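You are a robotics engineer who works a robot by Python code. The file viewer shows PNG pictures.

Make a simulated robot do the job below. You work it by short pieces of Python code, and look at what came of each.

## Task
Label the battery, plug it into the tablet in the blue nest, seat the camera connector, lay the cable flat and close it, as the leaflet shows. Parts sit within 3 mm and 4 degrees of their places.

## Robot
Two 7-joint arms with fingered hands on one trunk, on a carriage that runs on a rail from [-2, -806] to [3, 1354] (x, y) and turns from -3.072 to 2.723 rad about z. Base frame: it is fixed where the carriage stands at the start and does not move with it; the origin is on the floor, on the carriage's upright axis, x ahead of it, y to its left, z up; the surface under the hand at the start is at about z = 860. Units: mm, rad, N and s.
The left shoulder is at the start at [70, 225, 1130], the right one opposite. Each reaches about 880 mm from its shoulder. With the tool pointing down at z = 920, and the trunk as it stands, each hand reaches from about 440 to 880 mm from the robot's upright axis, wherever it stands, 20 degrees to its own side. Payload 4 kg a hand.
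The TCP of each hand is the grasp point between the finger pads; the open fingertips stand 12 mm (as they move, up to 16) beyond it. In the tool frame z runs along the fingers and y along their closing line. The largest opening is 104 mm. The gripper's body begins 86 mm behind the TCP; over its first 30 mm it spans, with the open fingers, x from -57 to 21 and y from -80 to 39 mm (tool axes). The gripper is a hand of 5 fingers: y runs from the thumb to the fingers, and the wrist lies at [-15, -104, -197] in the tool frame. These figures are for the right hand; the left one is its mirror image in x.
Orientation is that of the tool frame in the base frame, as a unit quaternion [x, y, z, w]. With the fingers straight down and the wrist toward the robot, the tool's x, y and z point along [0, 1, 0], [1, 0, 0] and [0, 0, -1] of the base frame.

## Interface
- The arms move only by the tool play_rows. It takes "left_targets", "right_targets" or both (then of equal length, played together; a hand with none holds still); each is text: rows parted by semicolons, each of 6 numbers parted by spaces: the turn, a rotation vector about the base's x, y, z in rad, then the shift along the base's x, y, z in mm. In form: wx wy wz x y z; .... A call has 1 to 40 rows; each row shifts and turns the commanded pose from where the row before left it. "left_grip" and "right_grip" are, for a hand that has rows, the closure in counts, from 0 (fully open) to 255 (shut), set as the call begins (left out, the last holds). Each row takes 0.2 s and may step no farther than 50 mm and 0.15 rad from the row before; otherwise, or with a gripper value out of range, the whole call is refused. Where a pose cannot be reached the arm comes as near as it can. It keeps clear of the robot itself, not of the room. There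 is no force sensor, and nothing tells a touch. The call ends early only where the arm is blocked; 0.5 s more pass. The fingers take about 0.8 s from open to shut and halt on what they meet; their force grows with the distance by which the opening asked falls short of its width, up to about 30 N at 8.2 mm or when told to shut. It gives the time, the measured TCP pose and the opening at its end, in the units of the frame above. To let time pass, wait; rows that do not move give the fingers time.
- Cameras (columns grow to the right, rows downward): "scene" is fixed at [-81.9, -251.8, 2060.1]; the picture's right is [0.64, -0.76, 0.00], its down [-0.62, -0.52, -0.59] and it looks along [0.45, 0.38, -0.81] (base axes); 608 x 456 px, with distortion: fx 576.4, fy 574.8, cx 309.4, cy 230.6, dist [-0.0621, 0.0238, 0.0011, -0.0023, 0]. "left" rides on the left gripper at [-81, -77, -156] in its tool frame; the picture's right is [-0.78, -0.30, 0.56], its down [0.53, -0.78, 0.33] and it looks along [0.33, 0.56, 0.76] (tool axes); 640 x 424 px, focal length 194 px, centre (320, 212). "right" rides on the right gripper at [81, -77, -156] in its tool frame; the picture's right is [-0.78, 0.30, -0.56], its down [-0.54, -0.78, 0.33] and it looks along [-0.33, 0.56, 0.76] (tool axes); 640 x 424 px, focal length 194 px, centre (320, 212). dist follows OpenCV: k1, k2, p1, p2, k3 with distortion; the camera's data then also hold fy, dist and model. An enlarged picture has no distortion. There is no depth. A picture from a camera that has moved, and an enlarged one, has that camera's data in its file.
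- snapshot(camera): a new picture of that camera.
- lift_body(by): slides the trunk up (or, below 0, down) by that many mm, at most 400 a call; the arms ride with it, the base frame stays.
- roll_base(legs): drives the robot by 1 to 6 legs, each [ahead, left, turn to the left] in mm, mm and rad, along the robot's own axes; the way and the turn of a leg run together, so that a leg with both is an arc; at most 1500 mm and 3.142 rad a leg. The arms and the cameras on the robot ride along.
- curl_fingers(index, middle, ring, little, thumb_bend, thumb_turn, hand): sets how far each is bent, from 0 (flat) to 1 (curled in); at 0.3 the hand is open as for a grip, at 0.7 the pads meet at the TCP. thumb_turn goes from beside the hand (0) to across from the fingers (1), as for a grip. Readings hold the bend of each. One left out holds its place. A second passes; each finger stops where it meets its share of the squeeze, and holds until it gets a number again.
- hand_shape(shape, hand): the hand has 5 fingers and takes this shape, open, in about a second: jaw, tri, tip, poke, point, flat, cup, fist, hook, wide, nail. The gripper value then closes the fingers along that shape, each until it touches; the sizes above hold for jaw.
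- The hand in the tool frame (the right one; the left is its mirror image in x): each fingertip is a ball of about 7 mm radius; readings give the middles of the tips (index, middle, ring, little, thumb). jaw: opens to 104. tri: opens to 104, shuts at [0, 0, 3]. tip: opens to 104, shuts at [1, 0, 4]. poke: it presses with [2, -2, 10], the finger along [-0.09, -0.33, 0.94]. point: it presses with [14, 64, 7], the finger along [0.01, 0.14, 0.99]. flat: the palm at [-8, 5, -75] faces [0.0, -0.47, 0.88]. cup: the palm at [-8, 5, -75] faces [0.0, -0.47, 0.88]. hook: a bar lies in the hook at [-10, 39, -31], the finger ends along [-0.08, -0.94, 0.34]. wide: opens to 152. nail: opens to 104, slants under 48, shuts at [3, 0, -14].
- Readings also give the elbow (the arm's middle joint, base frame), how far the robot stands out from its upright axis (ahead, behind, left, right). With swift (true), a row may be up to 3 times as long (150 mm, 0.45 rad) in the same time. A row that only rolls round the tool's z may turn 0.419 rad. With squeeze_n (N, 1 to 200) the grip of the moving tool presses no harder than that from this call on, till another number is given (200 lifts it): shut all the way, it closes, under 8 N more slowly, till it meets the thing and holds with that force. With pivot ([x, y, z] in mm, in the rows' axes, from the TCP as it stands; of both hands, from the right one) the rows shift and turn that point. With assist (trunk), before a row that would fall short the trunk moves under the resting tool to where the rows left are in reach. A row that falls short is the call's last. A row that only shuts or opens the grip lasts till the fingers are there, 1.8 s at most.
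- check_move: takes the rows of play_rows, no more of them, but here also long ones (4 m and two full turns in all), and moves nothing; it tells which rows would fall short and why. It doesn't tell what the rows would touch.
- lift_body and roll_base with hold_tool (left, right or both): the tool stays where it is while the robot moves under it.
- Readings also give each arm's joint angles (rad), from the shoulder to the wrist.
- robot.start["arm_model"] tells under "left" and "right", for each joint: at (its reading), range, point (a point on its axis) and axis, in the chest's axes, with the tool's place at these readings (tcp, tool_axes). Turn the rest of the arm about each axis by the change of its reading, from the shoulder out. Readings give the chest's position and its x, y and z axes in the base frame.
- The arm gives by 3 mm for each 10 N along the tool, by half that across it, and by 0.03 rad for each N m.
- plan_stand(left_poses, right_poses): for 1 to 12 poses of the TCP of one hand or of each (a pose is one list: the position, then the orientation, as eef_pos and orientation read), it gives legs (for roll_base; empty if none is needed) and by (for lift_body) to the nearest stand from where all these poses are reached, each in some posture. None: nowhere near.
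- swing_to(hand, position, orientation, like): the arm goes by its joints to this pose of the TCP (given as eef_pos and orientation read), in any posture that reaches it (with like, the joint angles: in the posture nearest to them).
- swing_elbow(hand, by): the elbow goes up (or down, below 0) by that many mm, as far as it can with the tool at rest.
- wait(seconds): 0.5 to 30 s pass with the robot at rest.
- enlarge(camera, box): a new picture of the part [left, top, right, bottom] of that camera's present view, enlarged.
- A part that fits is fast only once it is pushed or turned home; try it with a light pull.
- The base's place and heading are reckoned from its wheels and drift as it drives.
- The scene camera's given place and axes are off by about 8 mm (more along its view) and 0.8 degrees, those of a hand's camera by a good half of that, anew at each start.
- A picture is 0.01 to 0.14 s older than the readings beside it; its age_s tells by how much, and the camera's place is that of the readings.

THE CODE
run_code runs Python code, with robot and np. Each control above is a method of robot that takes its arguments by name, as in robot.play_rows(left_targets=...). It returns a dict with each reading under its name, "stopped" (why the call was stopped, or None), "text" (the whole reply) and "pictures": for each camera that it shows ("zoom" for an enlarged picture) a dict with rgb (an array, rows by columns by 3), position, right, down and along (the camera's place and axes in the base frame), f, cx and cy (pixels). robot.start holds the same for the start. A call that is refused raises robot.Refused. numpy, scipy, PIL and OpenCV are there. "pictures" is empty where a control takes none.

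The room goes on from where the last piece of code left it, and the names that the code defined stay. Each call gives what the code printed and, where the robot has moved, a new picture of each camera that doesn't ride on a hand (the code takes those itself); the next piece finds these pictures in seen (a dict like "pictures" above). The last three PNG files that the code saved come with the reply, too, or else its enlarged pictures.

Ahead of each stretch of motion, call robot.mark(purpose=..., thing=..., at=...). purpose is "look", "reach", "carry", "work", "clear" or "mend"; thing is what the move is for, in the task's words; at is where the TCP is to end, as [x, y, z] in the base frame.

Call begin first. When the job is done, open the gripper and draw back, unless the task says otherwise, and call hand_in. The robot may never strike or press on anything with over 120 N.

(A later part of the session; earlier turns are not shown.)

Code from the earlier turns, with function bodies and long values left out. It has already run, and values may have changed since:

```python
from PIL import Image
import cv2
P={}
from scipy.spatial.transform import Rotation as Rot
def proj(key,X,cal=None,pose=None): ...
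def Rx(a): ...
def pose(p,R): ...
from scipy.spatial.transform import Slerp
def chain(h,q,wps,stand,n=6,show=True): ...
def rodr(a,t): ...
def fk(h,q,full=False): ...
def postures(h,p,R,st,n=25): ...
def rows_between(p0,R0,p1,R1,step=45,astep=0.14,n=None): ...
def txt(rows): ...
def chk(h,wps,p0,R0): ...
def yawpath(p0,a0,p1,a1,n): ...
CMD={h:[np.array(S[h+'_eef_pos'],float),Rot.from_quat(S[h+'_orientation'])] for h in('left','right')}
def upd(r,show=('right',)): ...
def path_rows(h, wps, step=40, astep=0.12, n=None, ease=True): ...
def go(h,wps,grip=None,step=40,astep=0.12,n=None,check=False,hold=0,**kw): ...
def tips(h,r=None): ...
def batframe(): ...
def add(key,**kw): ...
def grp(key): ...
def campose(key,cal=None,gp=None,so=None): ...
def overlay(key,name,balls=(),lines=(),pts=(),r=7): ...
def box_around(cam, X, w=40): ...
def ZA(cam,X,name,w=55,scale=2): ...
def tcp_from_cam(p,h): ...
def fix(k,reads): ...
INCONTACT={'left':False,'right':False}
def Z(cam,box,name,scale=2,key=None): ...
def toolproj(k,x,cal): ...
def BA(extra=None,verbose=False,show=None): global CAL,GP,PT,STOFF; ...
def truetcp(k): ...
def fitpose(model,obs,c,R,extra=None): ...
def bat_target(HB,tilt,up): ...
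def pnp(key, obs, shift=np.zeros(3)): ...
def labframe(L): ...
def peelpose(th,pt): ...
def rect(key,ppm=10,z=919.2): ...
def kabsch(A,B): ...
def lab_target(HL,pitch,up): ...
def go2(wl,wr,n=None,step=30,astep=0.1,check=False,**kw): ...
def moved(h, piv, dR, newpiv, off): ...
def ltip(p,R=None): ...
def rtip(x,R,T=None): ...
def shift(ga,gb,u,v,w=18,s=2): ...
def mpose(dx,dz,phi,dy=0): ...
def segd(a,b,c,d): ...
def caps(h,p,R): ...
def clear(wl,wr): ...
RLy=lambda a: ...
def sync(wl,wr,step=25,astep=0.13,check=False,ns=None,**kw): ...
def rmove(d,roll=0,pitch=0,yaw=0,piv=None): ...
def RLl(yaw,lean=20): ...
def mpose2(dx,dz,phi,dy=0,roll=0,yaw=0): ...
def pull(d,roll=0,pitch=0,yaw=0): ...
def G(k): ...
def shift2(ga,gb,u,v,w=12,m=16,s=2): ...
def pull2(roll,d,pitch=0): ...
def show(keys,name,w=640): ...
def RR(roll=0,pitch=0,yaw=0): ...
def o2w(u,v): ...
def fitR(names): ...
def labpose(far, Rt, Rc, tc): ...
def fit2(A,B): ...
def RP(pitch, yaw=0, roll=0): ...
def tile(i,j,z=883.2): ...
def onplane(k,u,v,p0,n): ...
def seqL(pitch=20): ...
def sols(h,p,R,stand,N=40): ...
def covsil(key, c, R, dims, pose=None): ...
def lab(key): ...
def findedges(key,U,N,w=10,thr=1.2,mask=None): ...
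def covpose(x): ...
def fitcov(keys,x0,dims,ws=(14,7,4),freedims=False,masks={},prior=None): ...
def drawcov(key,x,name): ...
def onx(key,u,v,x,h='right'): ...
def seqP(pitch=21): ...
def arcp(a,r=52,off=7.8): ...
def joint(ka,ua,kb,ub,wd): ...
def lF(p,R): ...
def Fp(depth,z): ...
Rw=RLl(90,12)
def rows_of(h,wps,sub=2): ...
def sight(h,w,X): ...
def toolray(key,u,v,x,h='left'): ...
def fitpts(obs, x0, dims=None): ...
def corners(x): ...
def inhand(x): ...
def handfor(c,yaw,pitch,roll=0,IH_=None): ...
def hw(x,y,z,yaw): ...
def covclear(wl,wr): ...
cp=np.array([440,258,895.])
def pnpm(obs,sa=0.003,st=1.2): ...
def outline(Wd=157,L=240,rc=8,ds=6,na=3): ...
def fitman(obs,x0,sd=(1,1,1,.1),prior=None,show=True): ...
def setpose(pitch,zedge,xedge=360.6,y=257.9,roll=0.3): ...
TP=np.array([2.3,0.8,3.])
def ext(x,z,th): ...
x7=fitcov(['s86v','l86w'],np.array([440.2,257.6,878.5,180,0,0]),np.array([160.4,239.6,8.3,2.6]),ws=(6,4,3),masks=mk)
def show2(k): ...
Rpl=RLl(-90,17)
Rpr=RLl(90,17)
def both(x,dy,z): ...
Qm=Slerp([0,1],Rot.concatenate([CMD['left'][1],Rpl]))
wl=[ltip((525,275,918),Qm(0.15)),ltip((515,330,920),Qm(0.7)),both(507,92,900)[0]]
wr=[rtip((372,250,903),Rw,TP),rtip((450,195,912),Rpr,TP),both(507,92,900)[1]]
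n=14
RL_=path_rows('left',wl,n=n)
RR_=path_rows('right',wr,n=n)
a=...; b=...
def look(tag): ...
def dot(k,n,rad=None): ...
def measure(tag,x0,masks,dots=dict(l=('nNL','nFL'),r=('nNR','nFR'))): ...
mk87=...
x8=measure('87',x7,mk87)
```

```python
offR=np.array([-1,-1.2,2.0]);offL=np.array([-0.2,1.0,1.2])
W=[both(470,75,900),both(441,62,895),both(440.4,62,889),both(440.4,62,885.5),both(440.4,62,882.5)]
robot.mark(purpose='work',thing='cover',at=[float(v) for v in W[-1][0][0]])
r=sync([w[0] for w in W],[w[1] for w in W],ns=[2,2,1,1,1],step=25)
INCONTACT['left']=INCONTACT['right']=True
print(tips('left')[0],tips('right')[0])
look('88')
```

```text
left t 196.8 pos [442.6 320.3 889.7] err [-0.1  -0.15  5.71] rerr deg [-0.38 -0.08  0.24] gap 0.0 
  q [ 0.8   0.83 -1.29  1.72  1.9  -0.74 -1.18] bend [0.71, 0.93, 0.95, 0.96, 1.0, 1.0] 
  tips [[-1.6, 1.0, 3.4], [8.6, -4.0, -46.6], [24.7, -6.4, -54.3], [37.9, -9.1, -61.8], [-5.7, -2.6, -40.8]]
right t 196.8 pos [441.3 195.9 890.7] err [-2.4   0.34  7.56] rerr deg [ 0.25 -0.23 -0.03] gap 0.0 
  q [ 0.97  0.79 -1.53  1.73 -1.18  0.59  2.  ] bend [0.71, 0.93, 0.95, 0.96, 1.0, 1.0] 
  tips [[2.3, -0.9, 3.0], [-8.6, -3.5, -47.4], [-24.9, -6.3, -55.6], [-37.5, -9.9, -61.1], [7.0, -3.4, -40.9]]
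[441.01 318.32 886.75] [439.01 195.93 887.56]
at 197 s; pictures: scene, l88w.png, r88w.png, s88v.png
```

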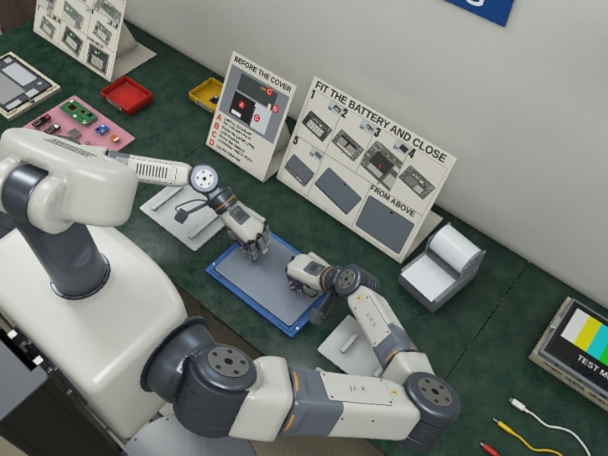

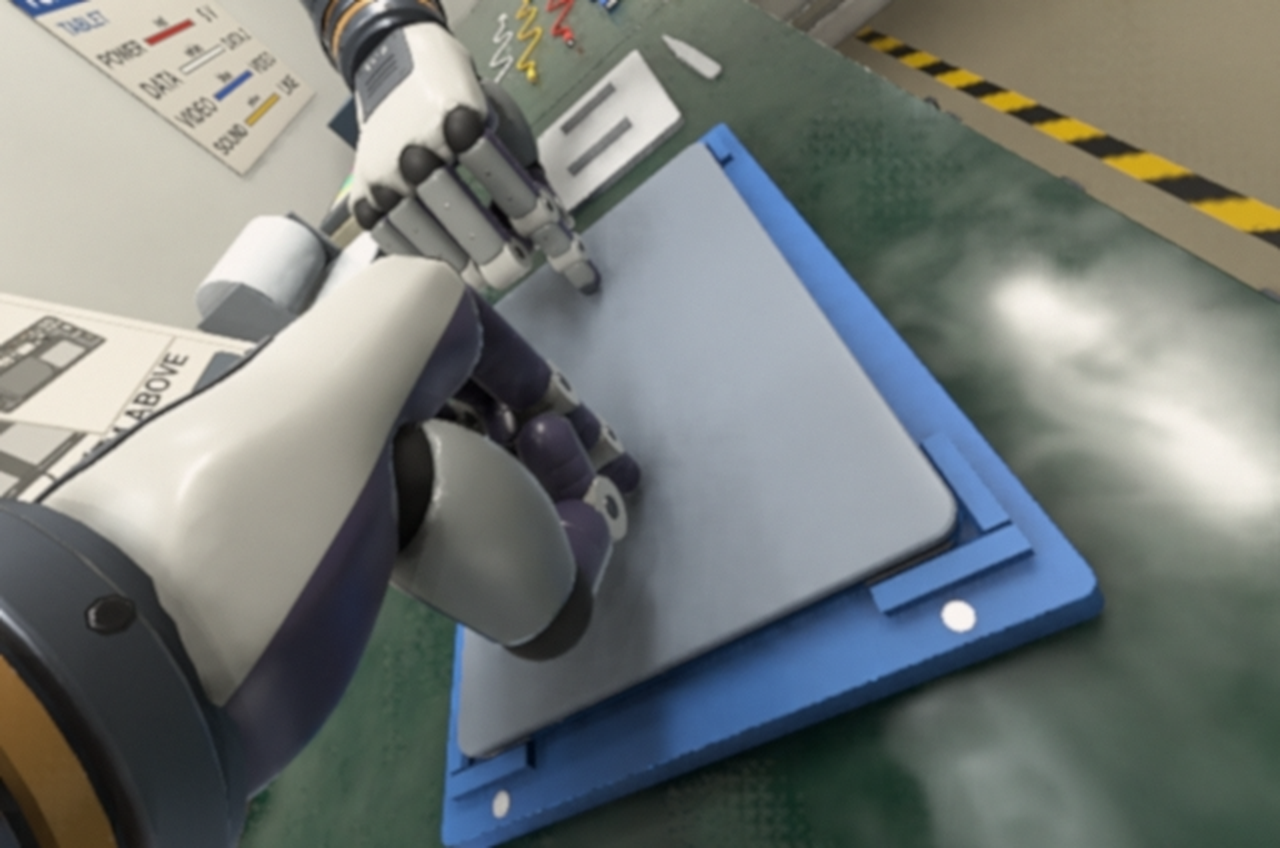

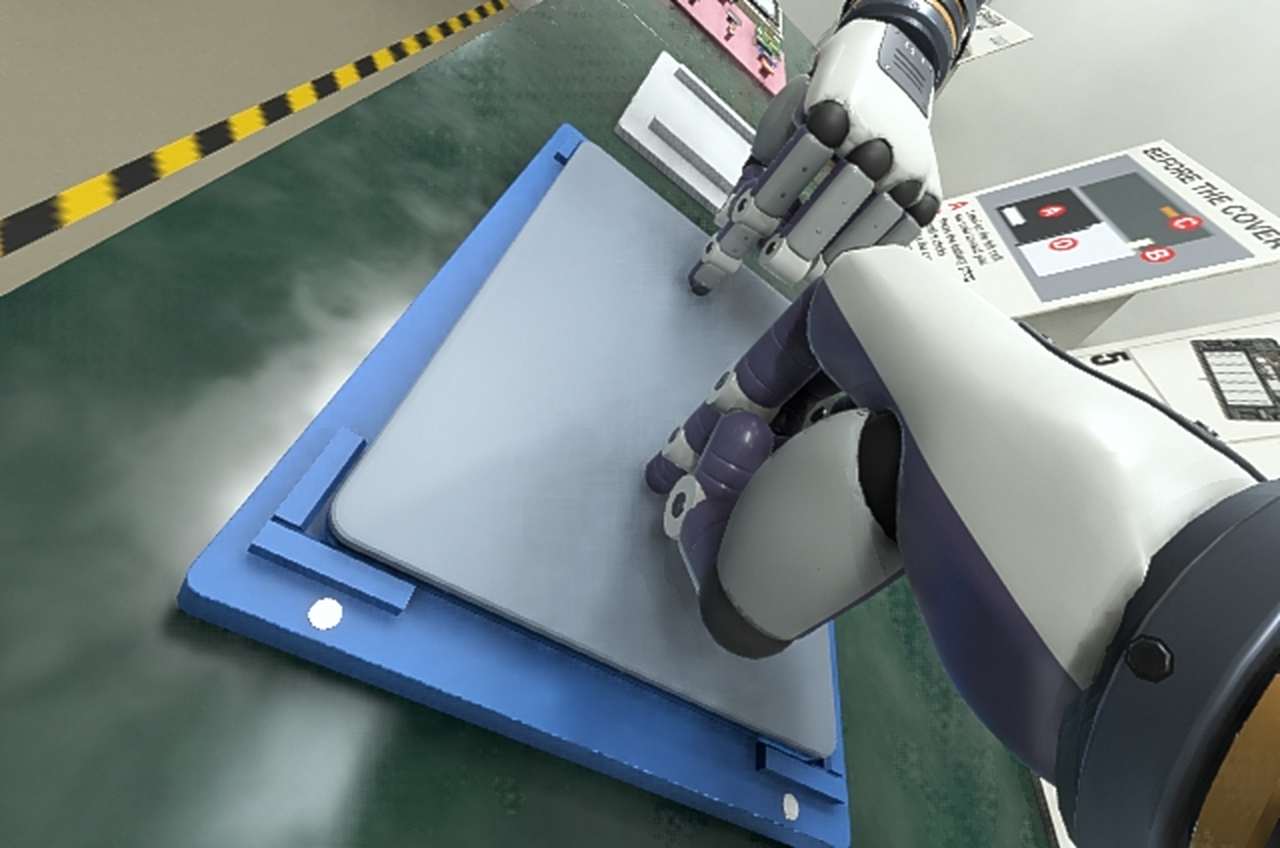

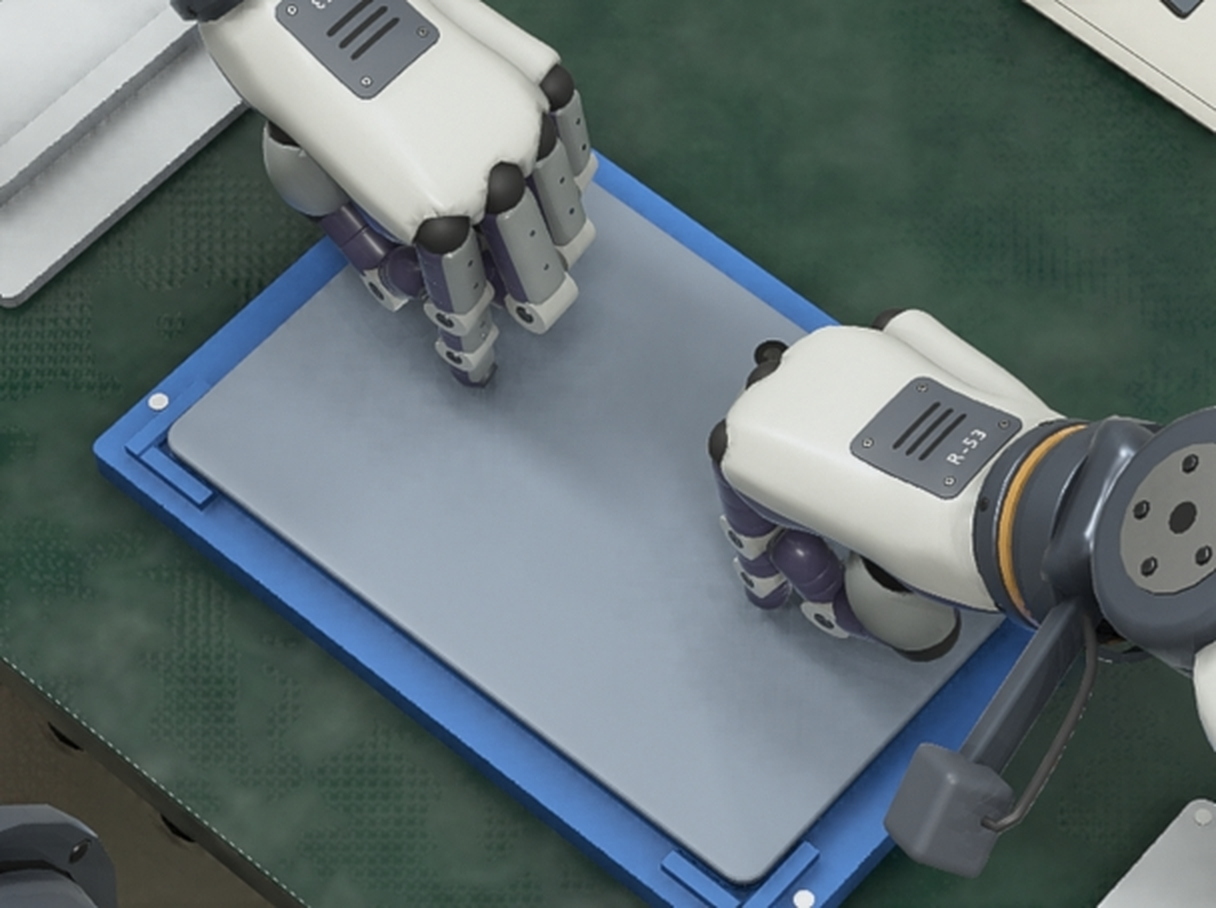

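```python
mk88=[lambda u:not((u[0]>820 and u[1]<660) or (330<u[0]<610 and u[1]<280)),lambda u:u[0]>600 or u[1]>645,lambda u:u[0]<690 or u[1]>645]
x9=measure('88',np.r_[x8[:2],878,x8[3:]],mk88)
ZA('right',np.array([385,138,878.]),'r88s',w=60);ZA('left',np.array([385,378,878.]),'l88s',w=60)
```

```text
l88w res mm [0.06 0.05] [-0.06 -0.09 -0.03] [ 1.46 -0.98  0.58]
r88w res mm [0.07 0.06] [ 0.03  0.02 -0.03] [ 0.4   0.74 -0.32]
[440.76 257.58 878.11 180.15   0.08  -0.16 160.1  240.2    8.3    2.6 ] {'s88v': (86, 0.12), 'l88w': (67, 0.16), 'r88w': (89, 0.15)}
corner z (FL,FR,NL,NR) [878.6 877.9 878.3 877.7]
at 197 s; pictures: r88s.png, l88s.png
```

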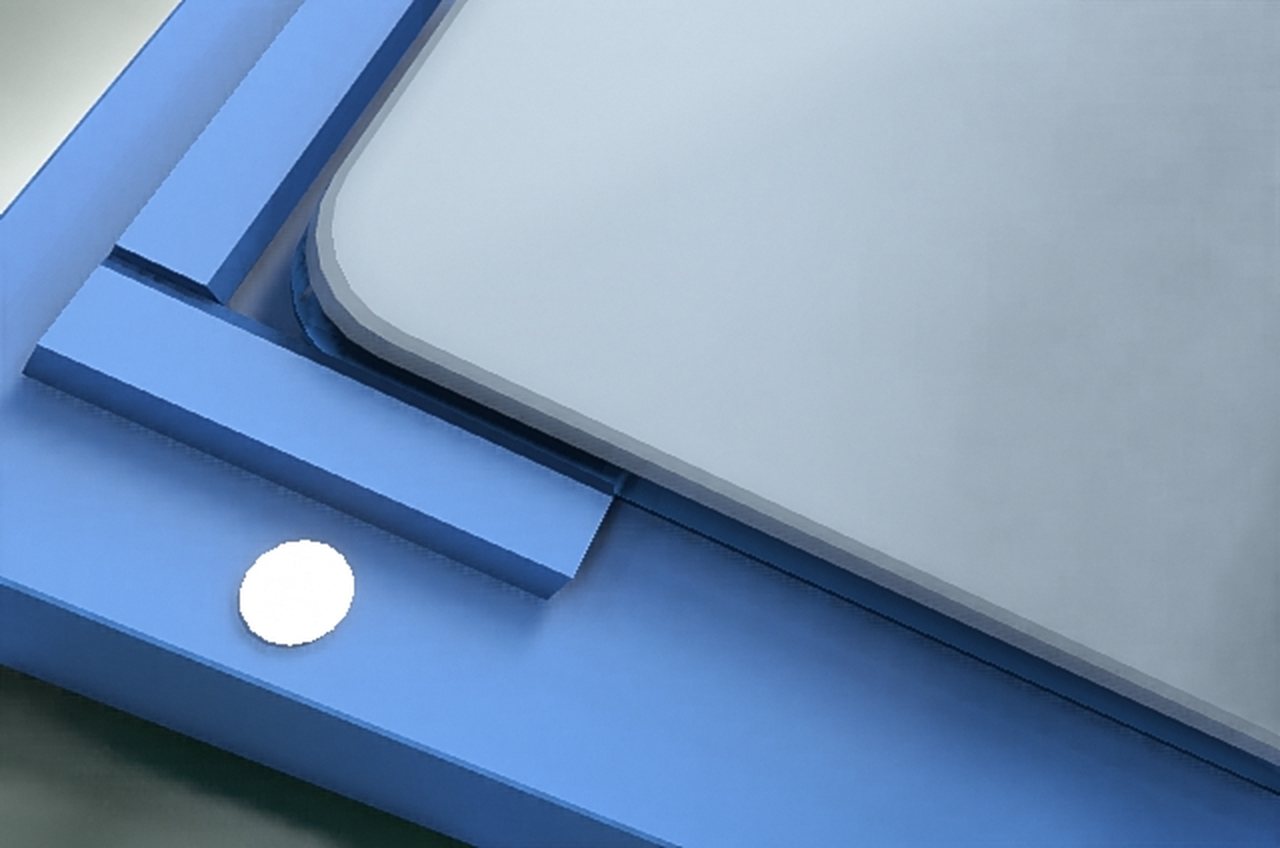

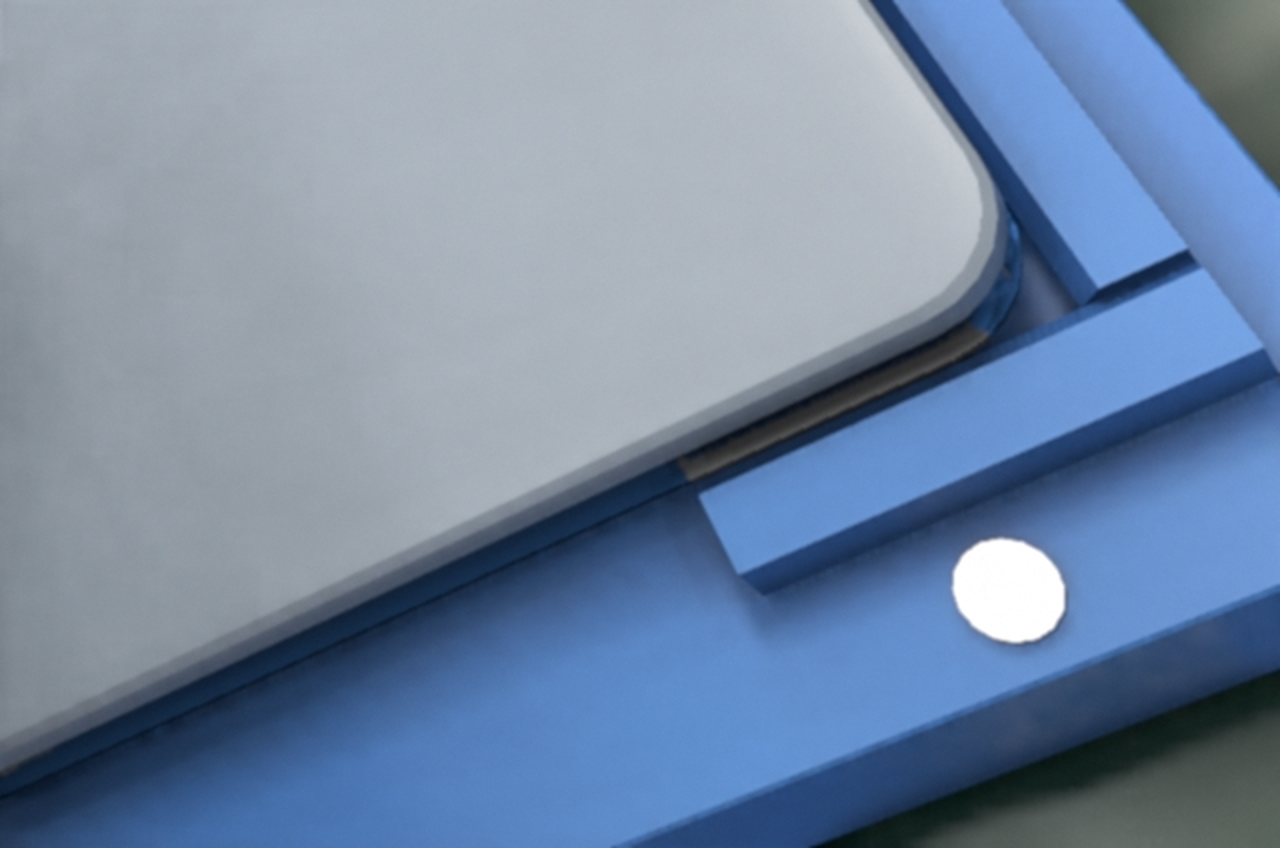

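```python
a,b=both(440.4,62,880);a2=ltip((440.4,320,879.3),Rpl)
r=sync([a2],[b],ns=[2])
print(tips('left')[0],tips('right')[0])
look('89');x10=measure('89',x9,mk88)
ZA('right',np.array([385,138,878.]),'r89s',w=60);ZA('left',np.array([385,378,878.]),'l89s',w=60)
```

```text
left t 197.5 pos [442.8 319.9 889.6] err [ 0.1  -0.55  8.81] rerr deg [-0.49 -0.21  0.15] gap 0.0 
  q [ 0.79  0.83 -1.28  1.71  1.91 -0.74 -1.19] bend [0.71, 0.93, 0.95, 0.96, 1.0, 1.0] 
  tips [[-1.5, 0.7, 2.5], [8.6, -4.0, -46.6], [24.7, -6.4, -54.3], [37.9, -9.1, -61.8], [-5.7, -2.6, -40.8]]
right t 197.5 pos [441.2 195.7 891. ] err [-2.5   0.14 10.36] rerr deg [ 0.36 -0.34 -0.05] gap 0.0 
  q [ 0.97  0.79 -1.52  1.73 -1.18  0.59  2.  ] bend [0.71, 0.93, 0.95, 0.96, 1.0, 1.0] 
  tips [[2.1, 0.2, 3.0], [-8.6, -3.5, -47.4], [-24.9, -6.3, -55.6], [-37.5, -9.9, -61.1], [7.0, -3.4, -40.9]]
[441.31 318.48 887.42] [439.12 196.79 888.18]
l89w res mm [0.13 0.17] [-0.08 -0.17 -0.17] [ 1.64 -1.3   0.88]
r89w res mm [0.07 0.06] [ 0.04  0.04 -0.02] [ 0.2   0.98 -0.34]
[440.55 257.32 878.57 180.18  -0.09  -0.1  160.1  240.2    8.3    2.6 ] {'s89v': (86, 0.1), 'l89w': (66, 0.19), 'r89w': (89, 0.13)}
corner z (FL,FR,NL,NR) [878.6 878.2 878.9 878.5]
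at 197 s; pictures: scene, s89v.png, r89s.png, l89s.png
```

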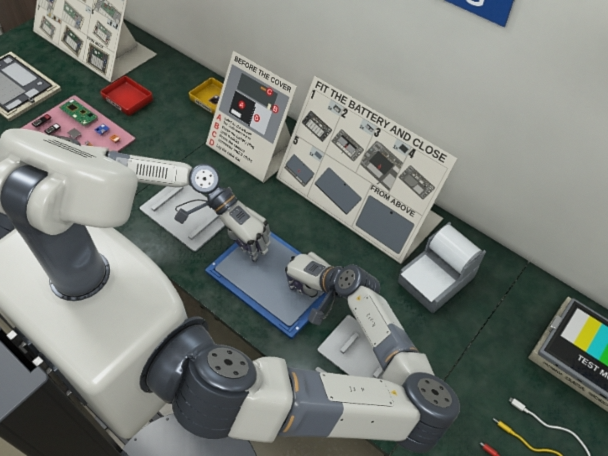

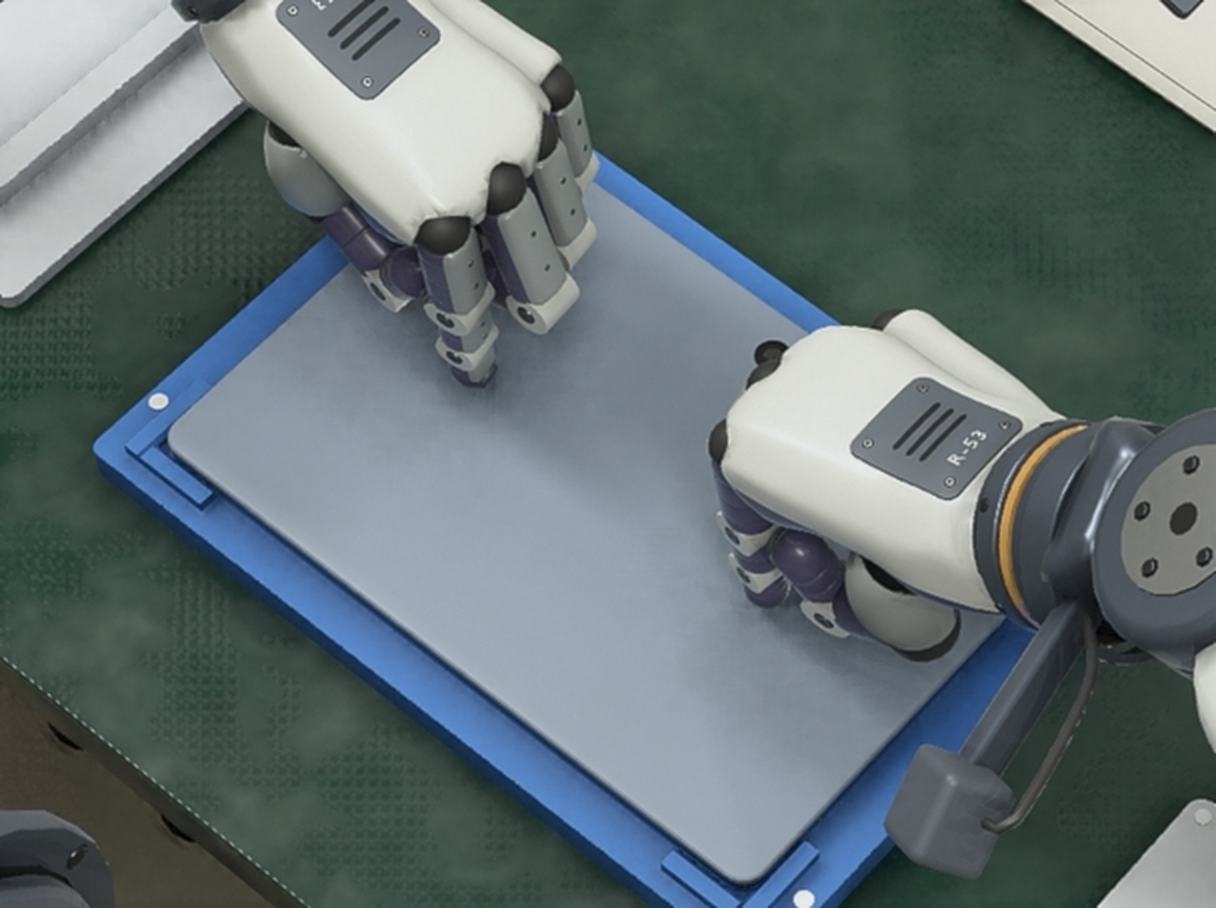

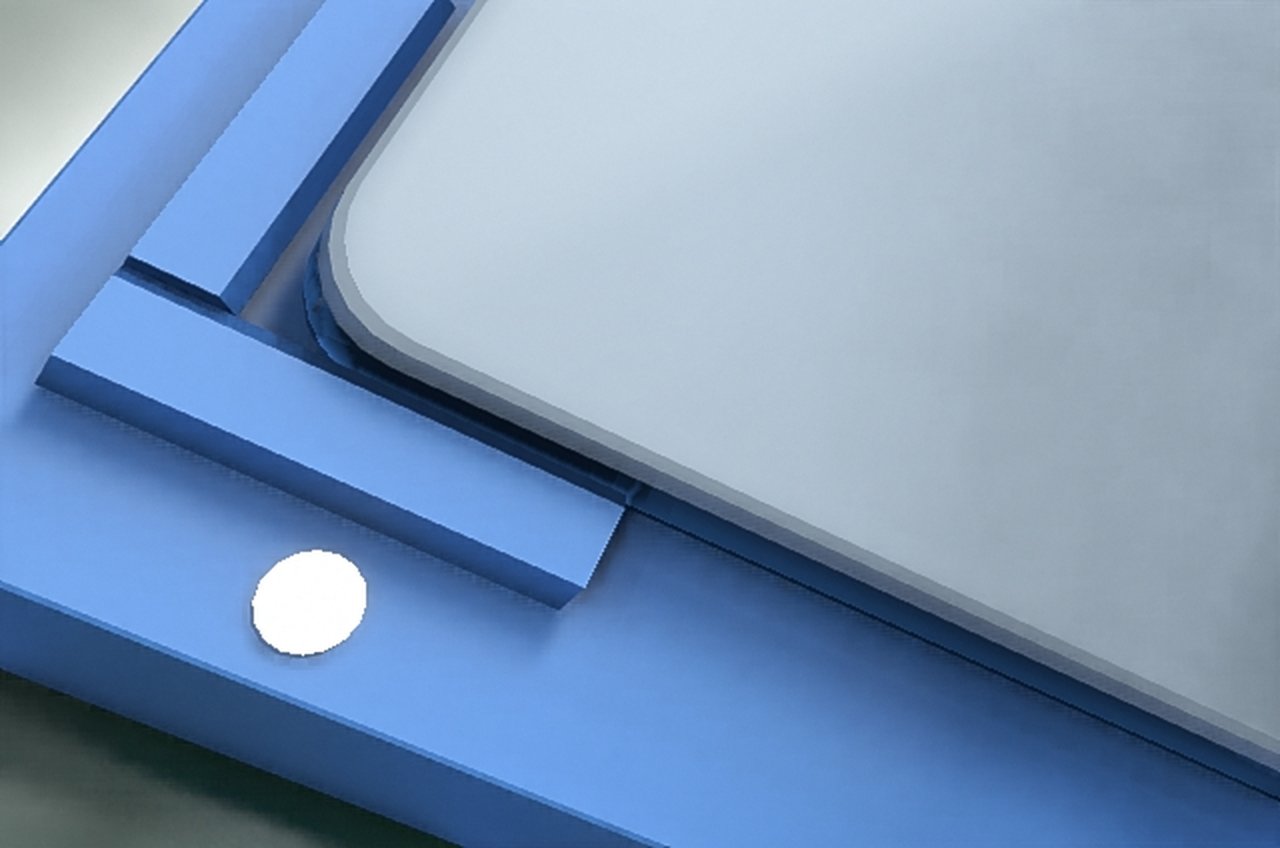

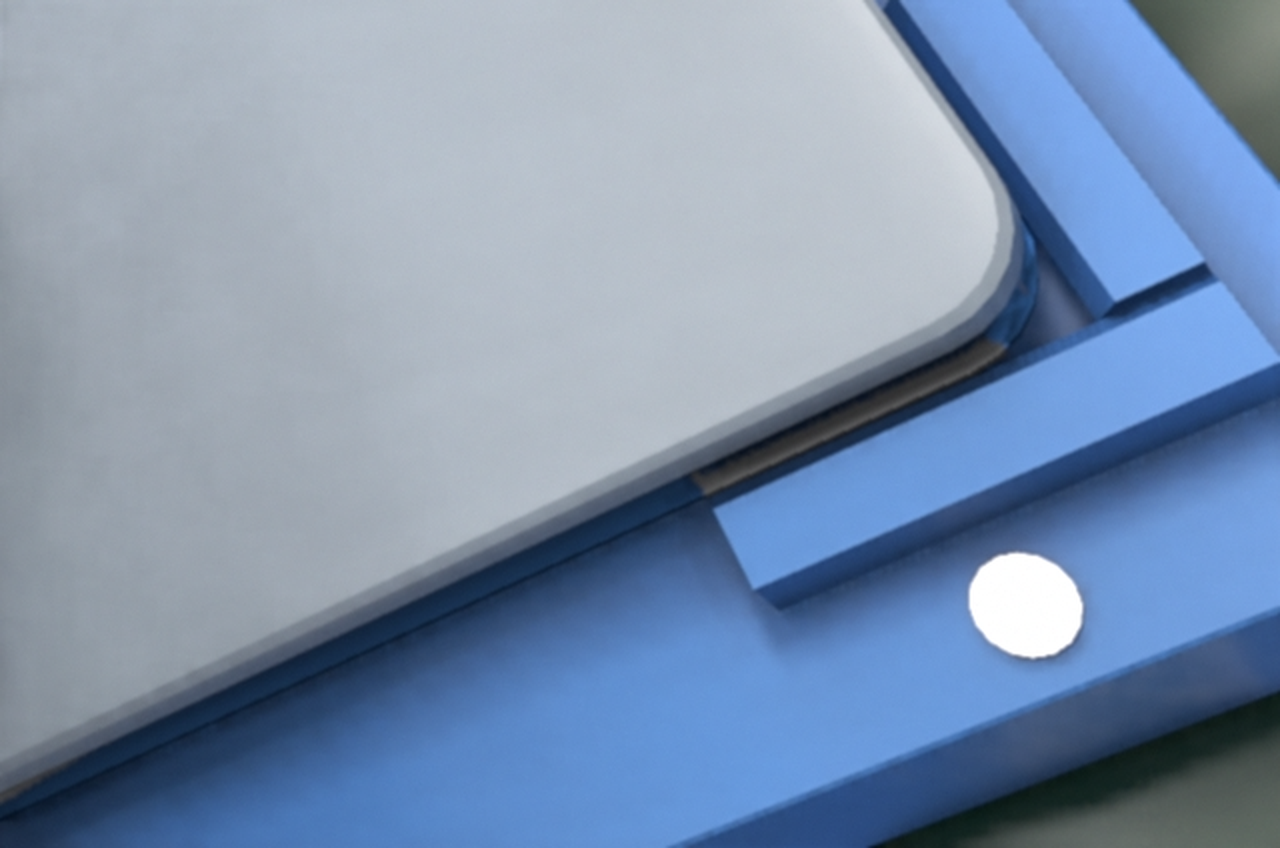

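```python
W=[both(440.4,62,890),both(440.4,66,903)]
robot.mark(purpose='clear',thing='cover',at=[float(v) for v in W[-1][0][0]])
r=sync([w[0] for w in W],[w[1] for w in W],ns=[2,1])
INCONTACT['left']=INCONTACT['right']=False
look('90');x11=measure('90',x9,mk88)
ZA('right',np.array([385,138,878.]),'r90s',w=60);ZA('left',np.array([385,378,878.]),'l90s',w=60)
def seam(k,ref='s89v'):
    U,N=covsil(ref,*covpose(x9),x9[6:]);p,n=outline(*x9[6:9]);a=findedges(k,U,N,5,mask=mk88[0]);b=findedges(ref,U,N,5,mask=mk88[0])
    return {nm:round(float(np.nanmedian((a-b)[(n@np.array(v))>.99])),2) for nm,v in dict(near=(1,0),far=(-1,0),left=(0,-1),right=(0,1)).items()}
for k in ['s86v','s87v','s88v','s90v']: print(k,seam(k))
```

```text
left t 198.5 pos [443.  324.1 904.9] err [ 0.3  -0.35  0.41] rerr deg [-0.02  0.02  0.11] gap 0.0 
  q [ 0.82  0.85 -1.28  1.76  1.89 -0.76 -1.14] bend [0.71, 0.93, 0.95, 0.96, 1.0, 1.0] 
  tips [[-1.8, 1.2, 4.4], [8.6, -4.0, -46.6], [24.7, -6.4, -54.3], [37.9, -9.1, -61.8], [-5.7, -2.6, -40.8]]
right t 198.5 pos [442.1 190.4 904.3] err [-1.6  -1.16  0.66] rerr deg [-0.2  -0.23 -0.03] gap 0.0 
  q [ 1.    0.81 -1.53  1.77 -1.2   0.6   2.04] bend [0.71, 0.93, 0.95, 0.96, 1.0, 1.0] 
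  tips [[1.7, 1.5, 3.7], [-8.6, -3.5, -47.4], [-24.9, -6.3, -55.6], [-37.5, -9.9, -61.1], [7.0, -3.4, -40.9]]
l90w res mm [0.1  0.12] [-0.04 -0.11 -0.11] [ 1.11 -0.62  0.38]
r90w res mm [0.09 0.07] [ 0.02  0.03 -0.07] [-0.17  0.34  0.19]
[440.77 257.64 878.02 180.16   0.09  -0.15 160.1  240.2    8.3    2.6 ] {'s90v': (85, 0.14), 'l90w': (63, 0.14), 'r90w': (87, 0.15)}
corner z (FL,FR,NL,NR) [878.5 877.8 878.2 877.6]
s86v {'near': 1.54, 'far': 2.08, 'left': 0.42, 'right': 0.55}
s87v {'near': -0.62, 'far': 1.96, 'left': 2.75, 'right': -1.4}
s88v {'near': 0.0, 'far': -0.0, 'left': 0.01, 'right': -0.0}
s90v {'near': -0.01, 'far': 0.03, 'left': 0.07, 'right': 0.01}
at 199 s; pictures: scene, s90v.png, r90s.png, l90s.png
```

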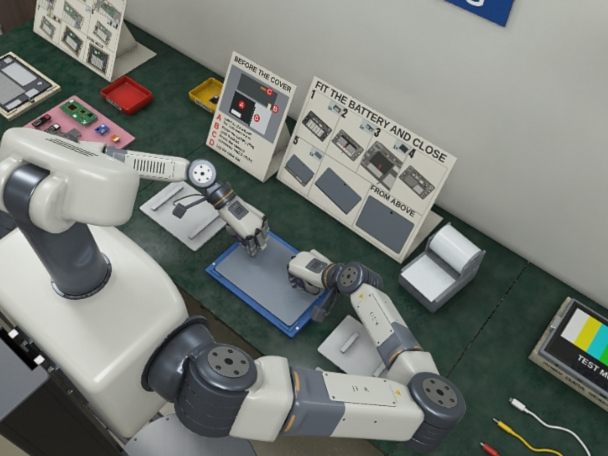

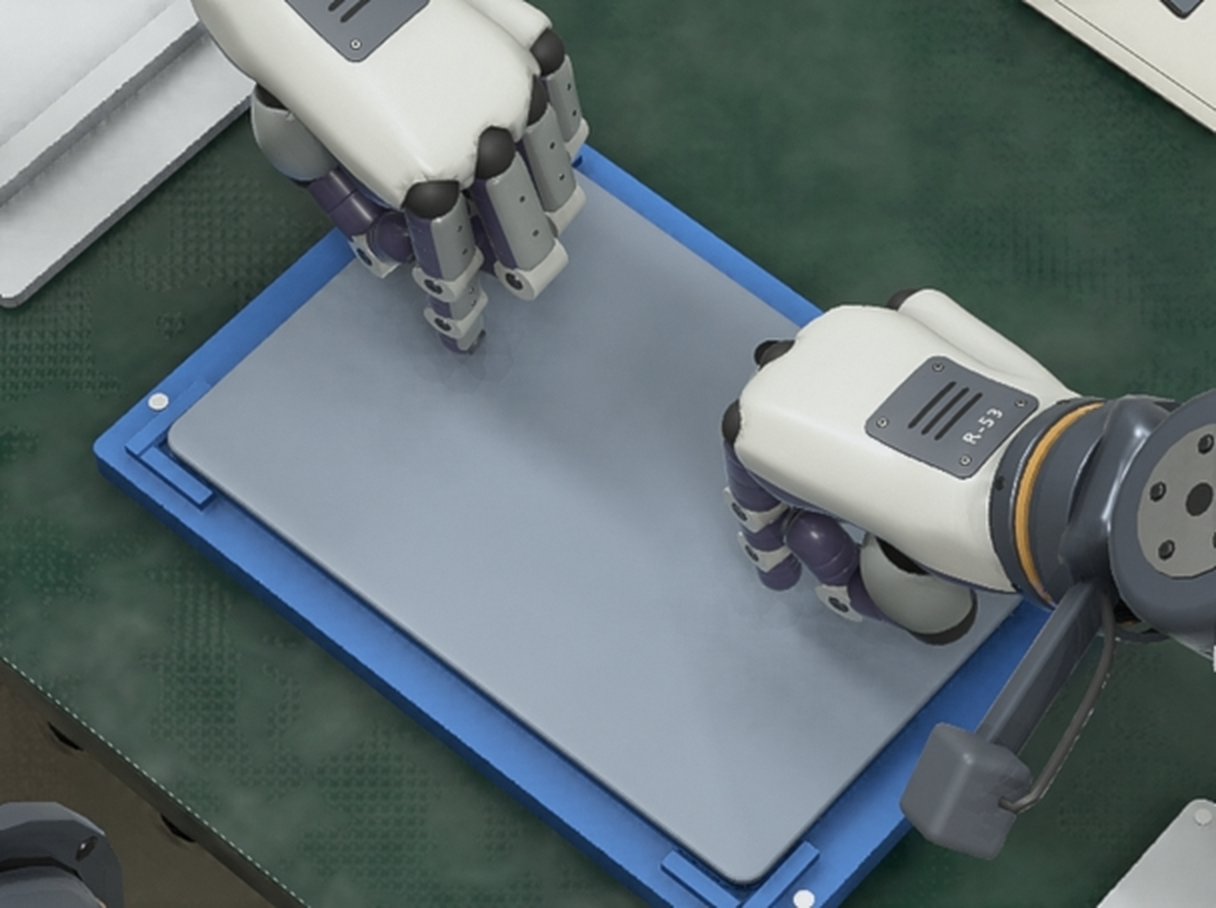

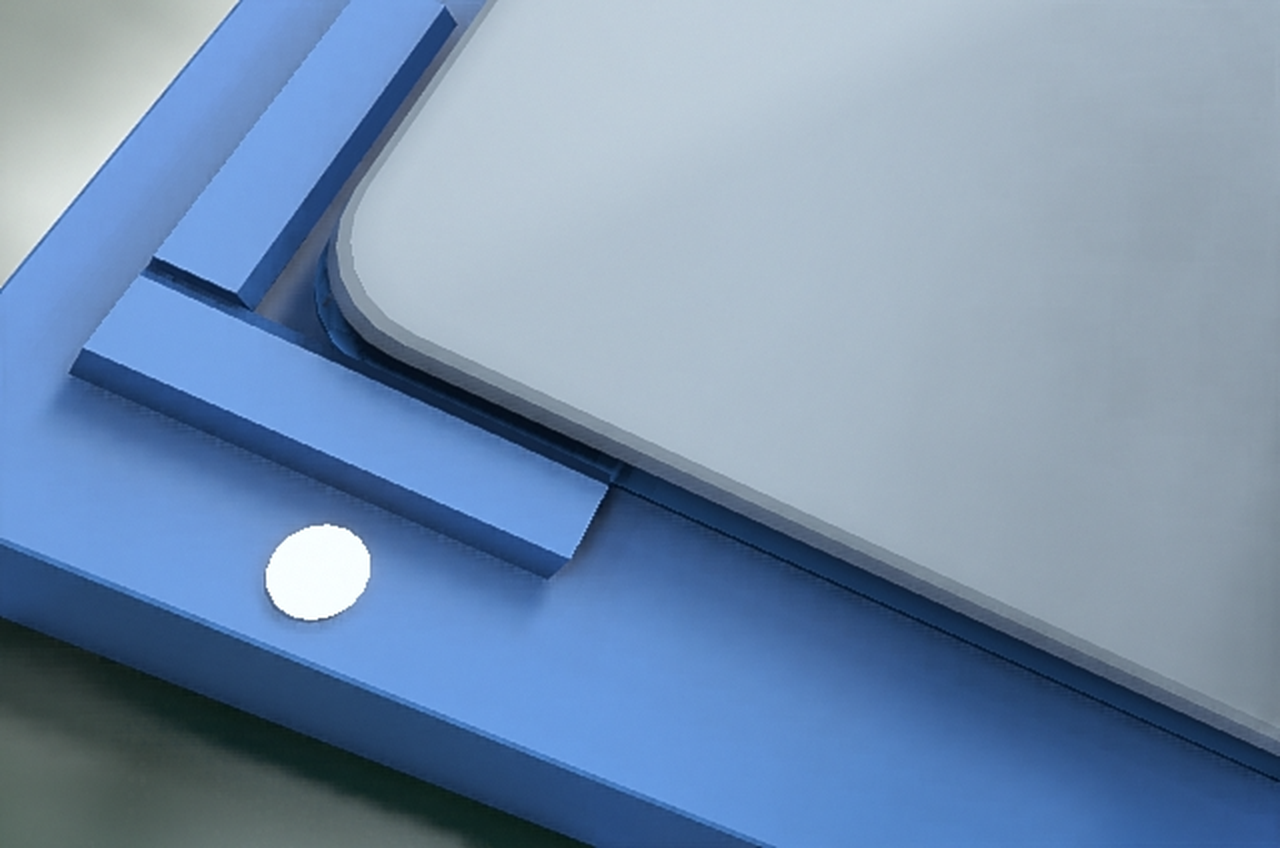

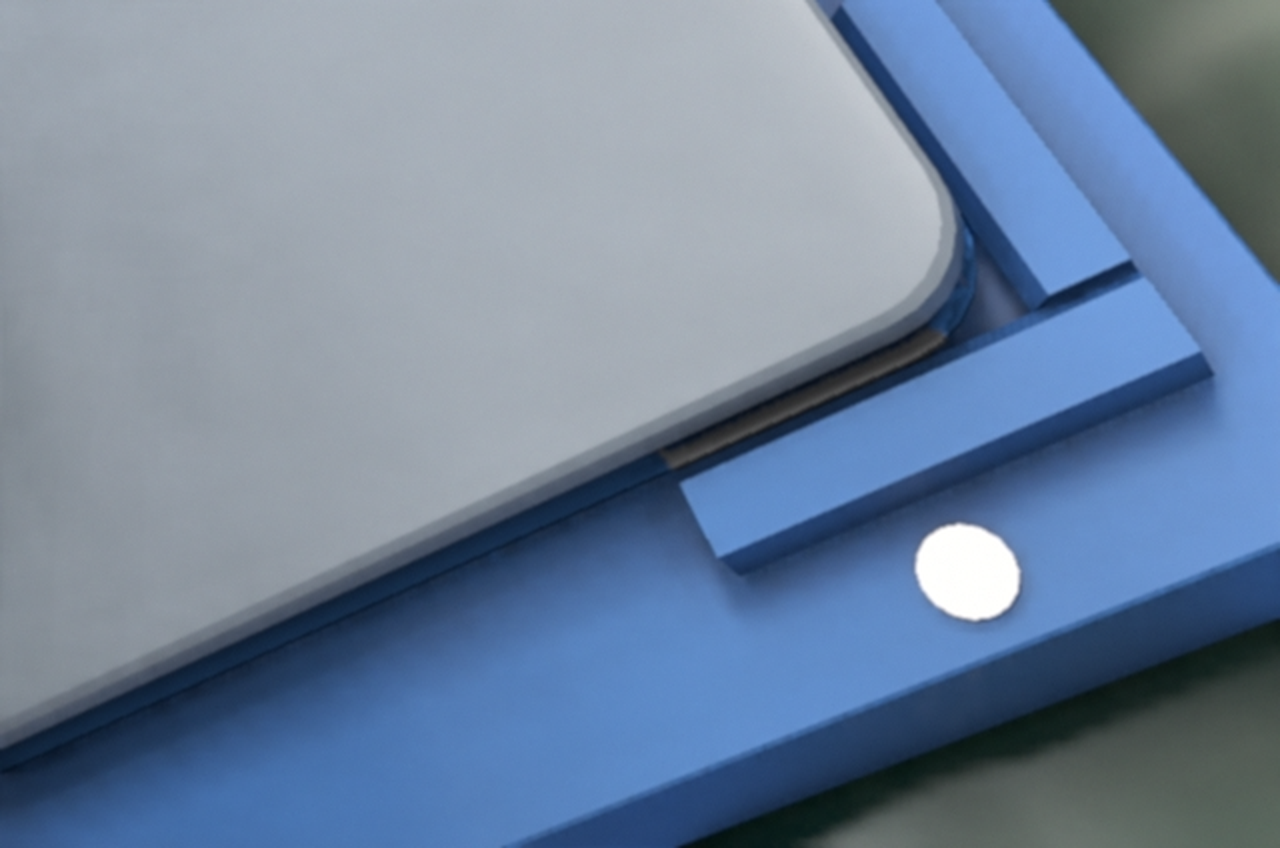

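```python
W=[both(438,90,945),both(415,160,1015)]
robot.mark(purpose='clear',thing='cover',at=[float(v) for v in W[-1][0][0]])
r=go2([w[0] for w in W],[w[1] for w in W],step=40)
upd(robot.hand_shape(shape='jaw',hand='left'),('left',));upd(robot.hand_shape(shape='jaw',hand='right'),('right',))
ZA('scene',cp,'s91v',w=78);print(seam('s91v'))
ZA('right',np.array([440,258,880.]),'r91w',w=130)
im0=np.asarray(robot.start['pictures']['scene']['rgb']).astype(np.uint8);im1=np.asarray(robot.snapshot(camera='scene')['pictures']['scene']['rgb']).astype(np.uint8)
Image.fromarray(np.hstack([im0,im1])).resize((1824,684),Image.LANCZOS).save('cmp.png')
```

```text
left t 200.1 pos [ 416.6  417.8 1016.8] err [-0.7  -0.65  0.31] rerr deg [-0.14  0.02  0.11] gap 0.0 
  q [ 0.88  1.19 -1.13  1.97  2.11 -0.93 -1.17] bend [0.71, 0.93, 0.95, 0.96, 1.0, 1.0] 
  tips [[-1.8, 1.2, 4.4], [8.6, -4.0, -46.6], [24.7, -6.4, -54.3], [37.9, -9.1, -61.8], [-5.7, -2.6, -40.8]]
right t 200.1 pos [ 418.2   96.2 1016.3] err [-0.1  -1.36  0.66] rerr deg [-0.09 -0.23 -0.03] gap 0.0 
  q [ 1.11  1.16 -1.41  2.02 -1.02  0.8   2.03] bend [0.71, 0.93, 0.95, 0.96, 1.0, 1.0] 
  tips [[1.7, 1.5, 3.7], [-8.6, -3.5, -47.4], [-24.9, -6.3, -55.6], [-37.5, -9.9, -61.1], [7.0, -3.4, -40.9]]
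left t 201.0 pos [ 416.5  417.7 1016.9] err [-0.8  -0.75  0.41] rerr deg [-0.14  0.02  0.11] gap 94.9 
  q [ 0.88  1.19 -1.13  1.97  2.11 -0.93 -1.16] bend [0.33, 0.32, 0.35, 0.41, 0.36, 0.98] 
  tips [[-4.9, 52.9, 3.9], [10.9, 57.1, 3.3], [28.5, 52.3, 2.5], [43.4, 47.9, -15.1], [-1.2, -54.6, 2.5]]
right t 202.2 pos [ 418.1   96.5 1016.1] err [-0.2  -1.06  0.46] rerr deg [-0.2  -0.11 -0.02] gap 93.4 
  q [ 1.11  1.16 -1.41  2.01 -1.02  0.8   2.03] bend [0.33, 0.36, 0.34, 0.43, 0.34, 0.98] 
  tips [[4.8, 54.3, 3.9], [-10.5, 51.3, 4.2], [-27.0, 53.4, 2.1], [-44.0, 46.4, -14.3], [1.2, -54.6, 2.5]]
{'near': -0.0, 'far': 0.01, 'left': 0.08, 'right': 0.0}
at 206 s; pictures: scene, s91v.png, r91w.png, cmp.png
```

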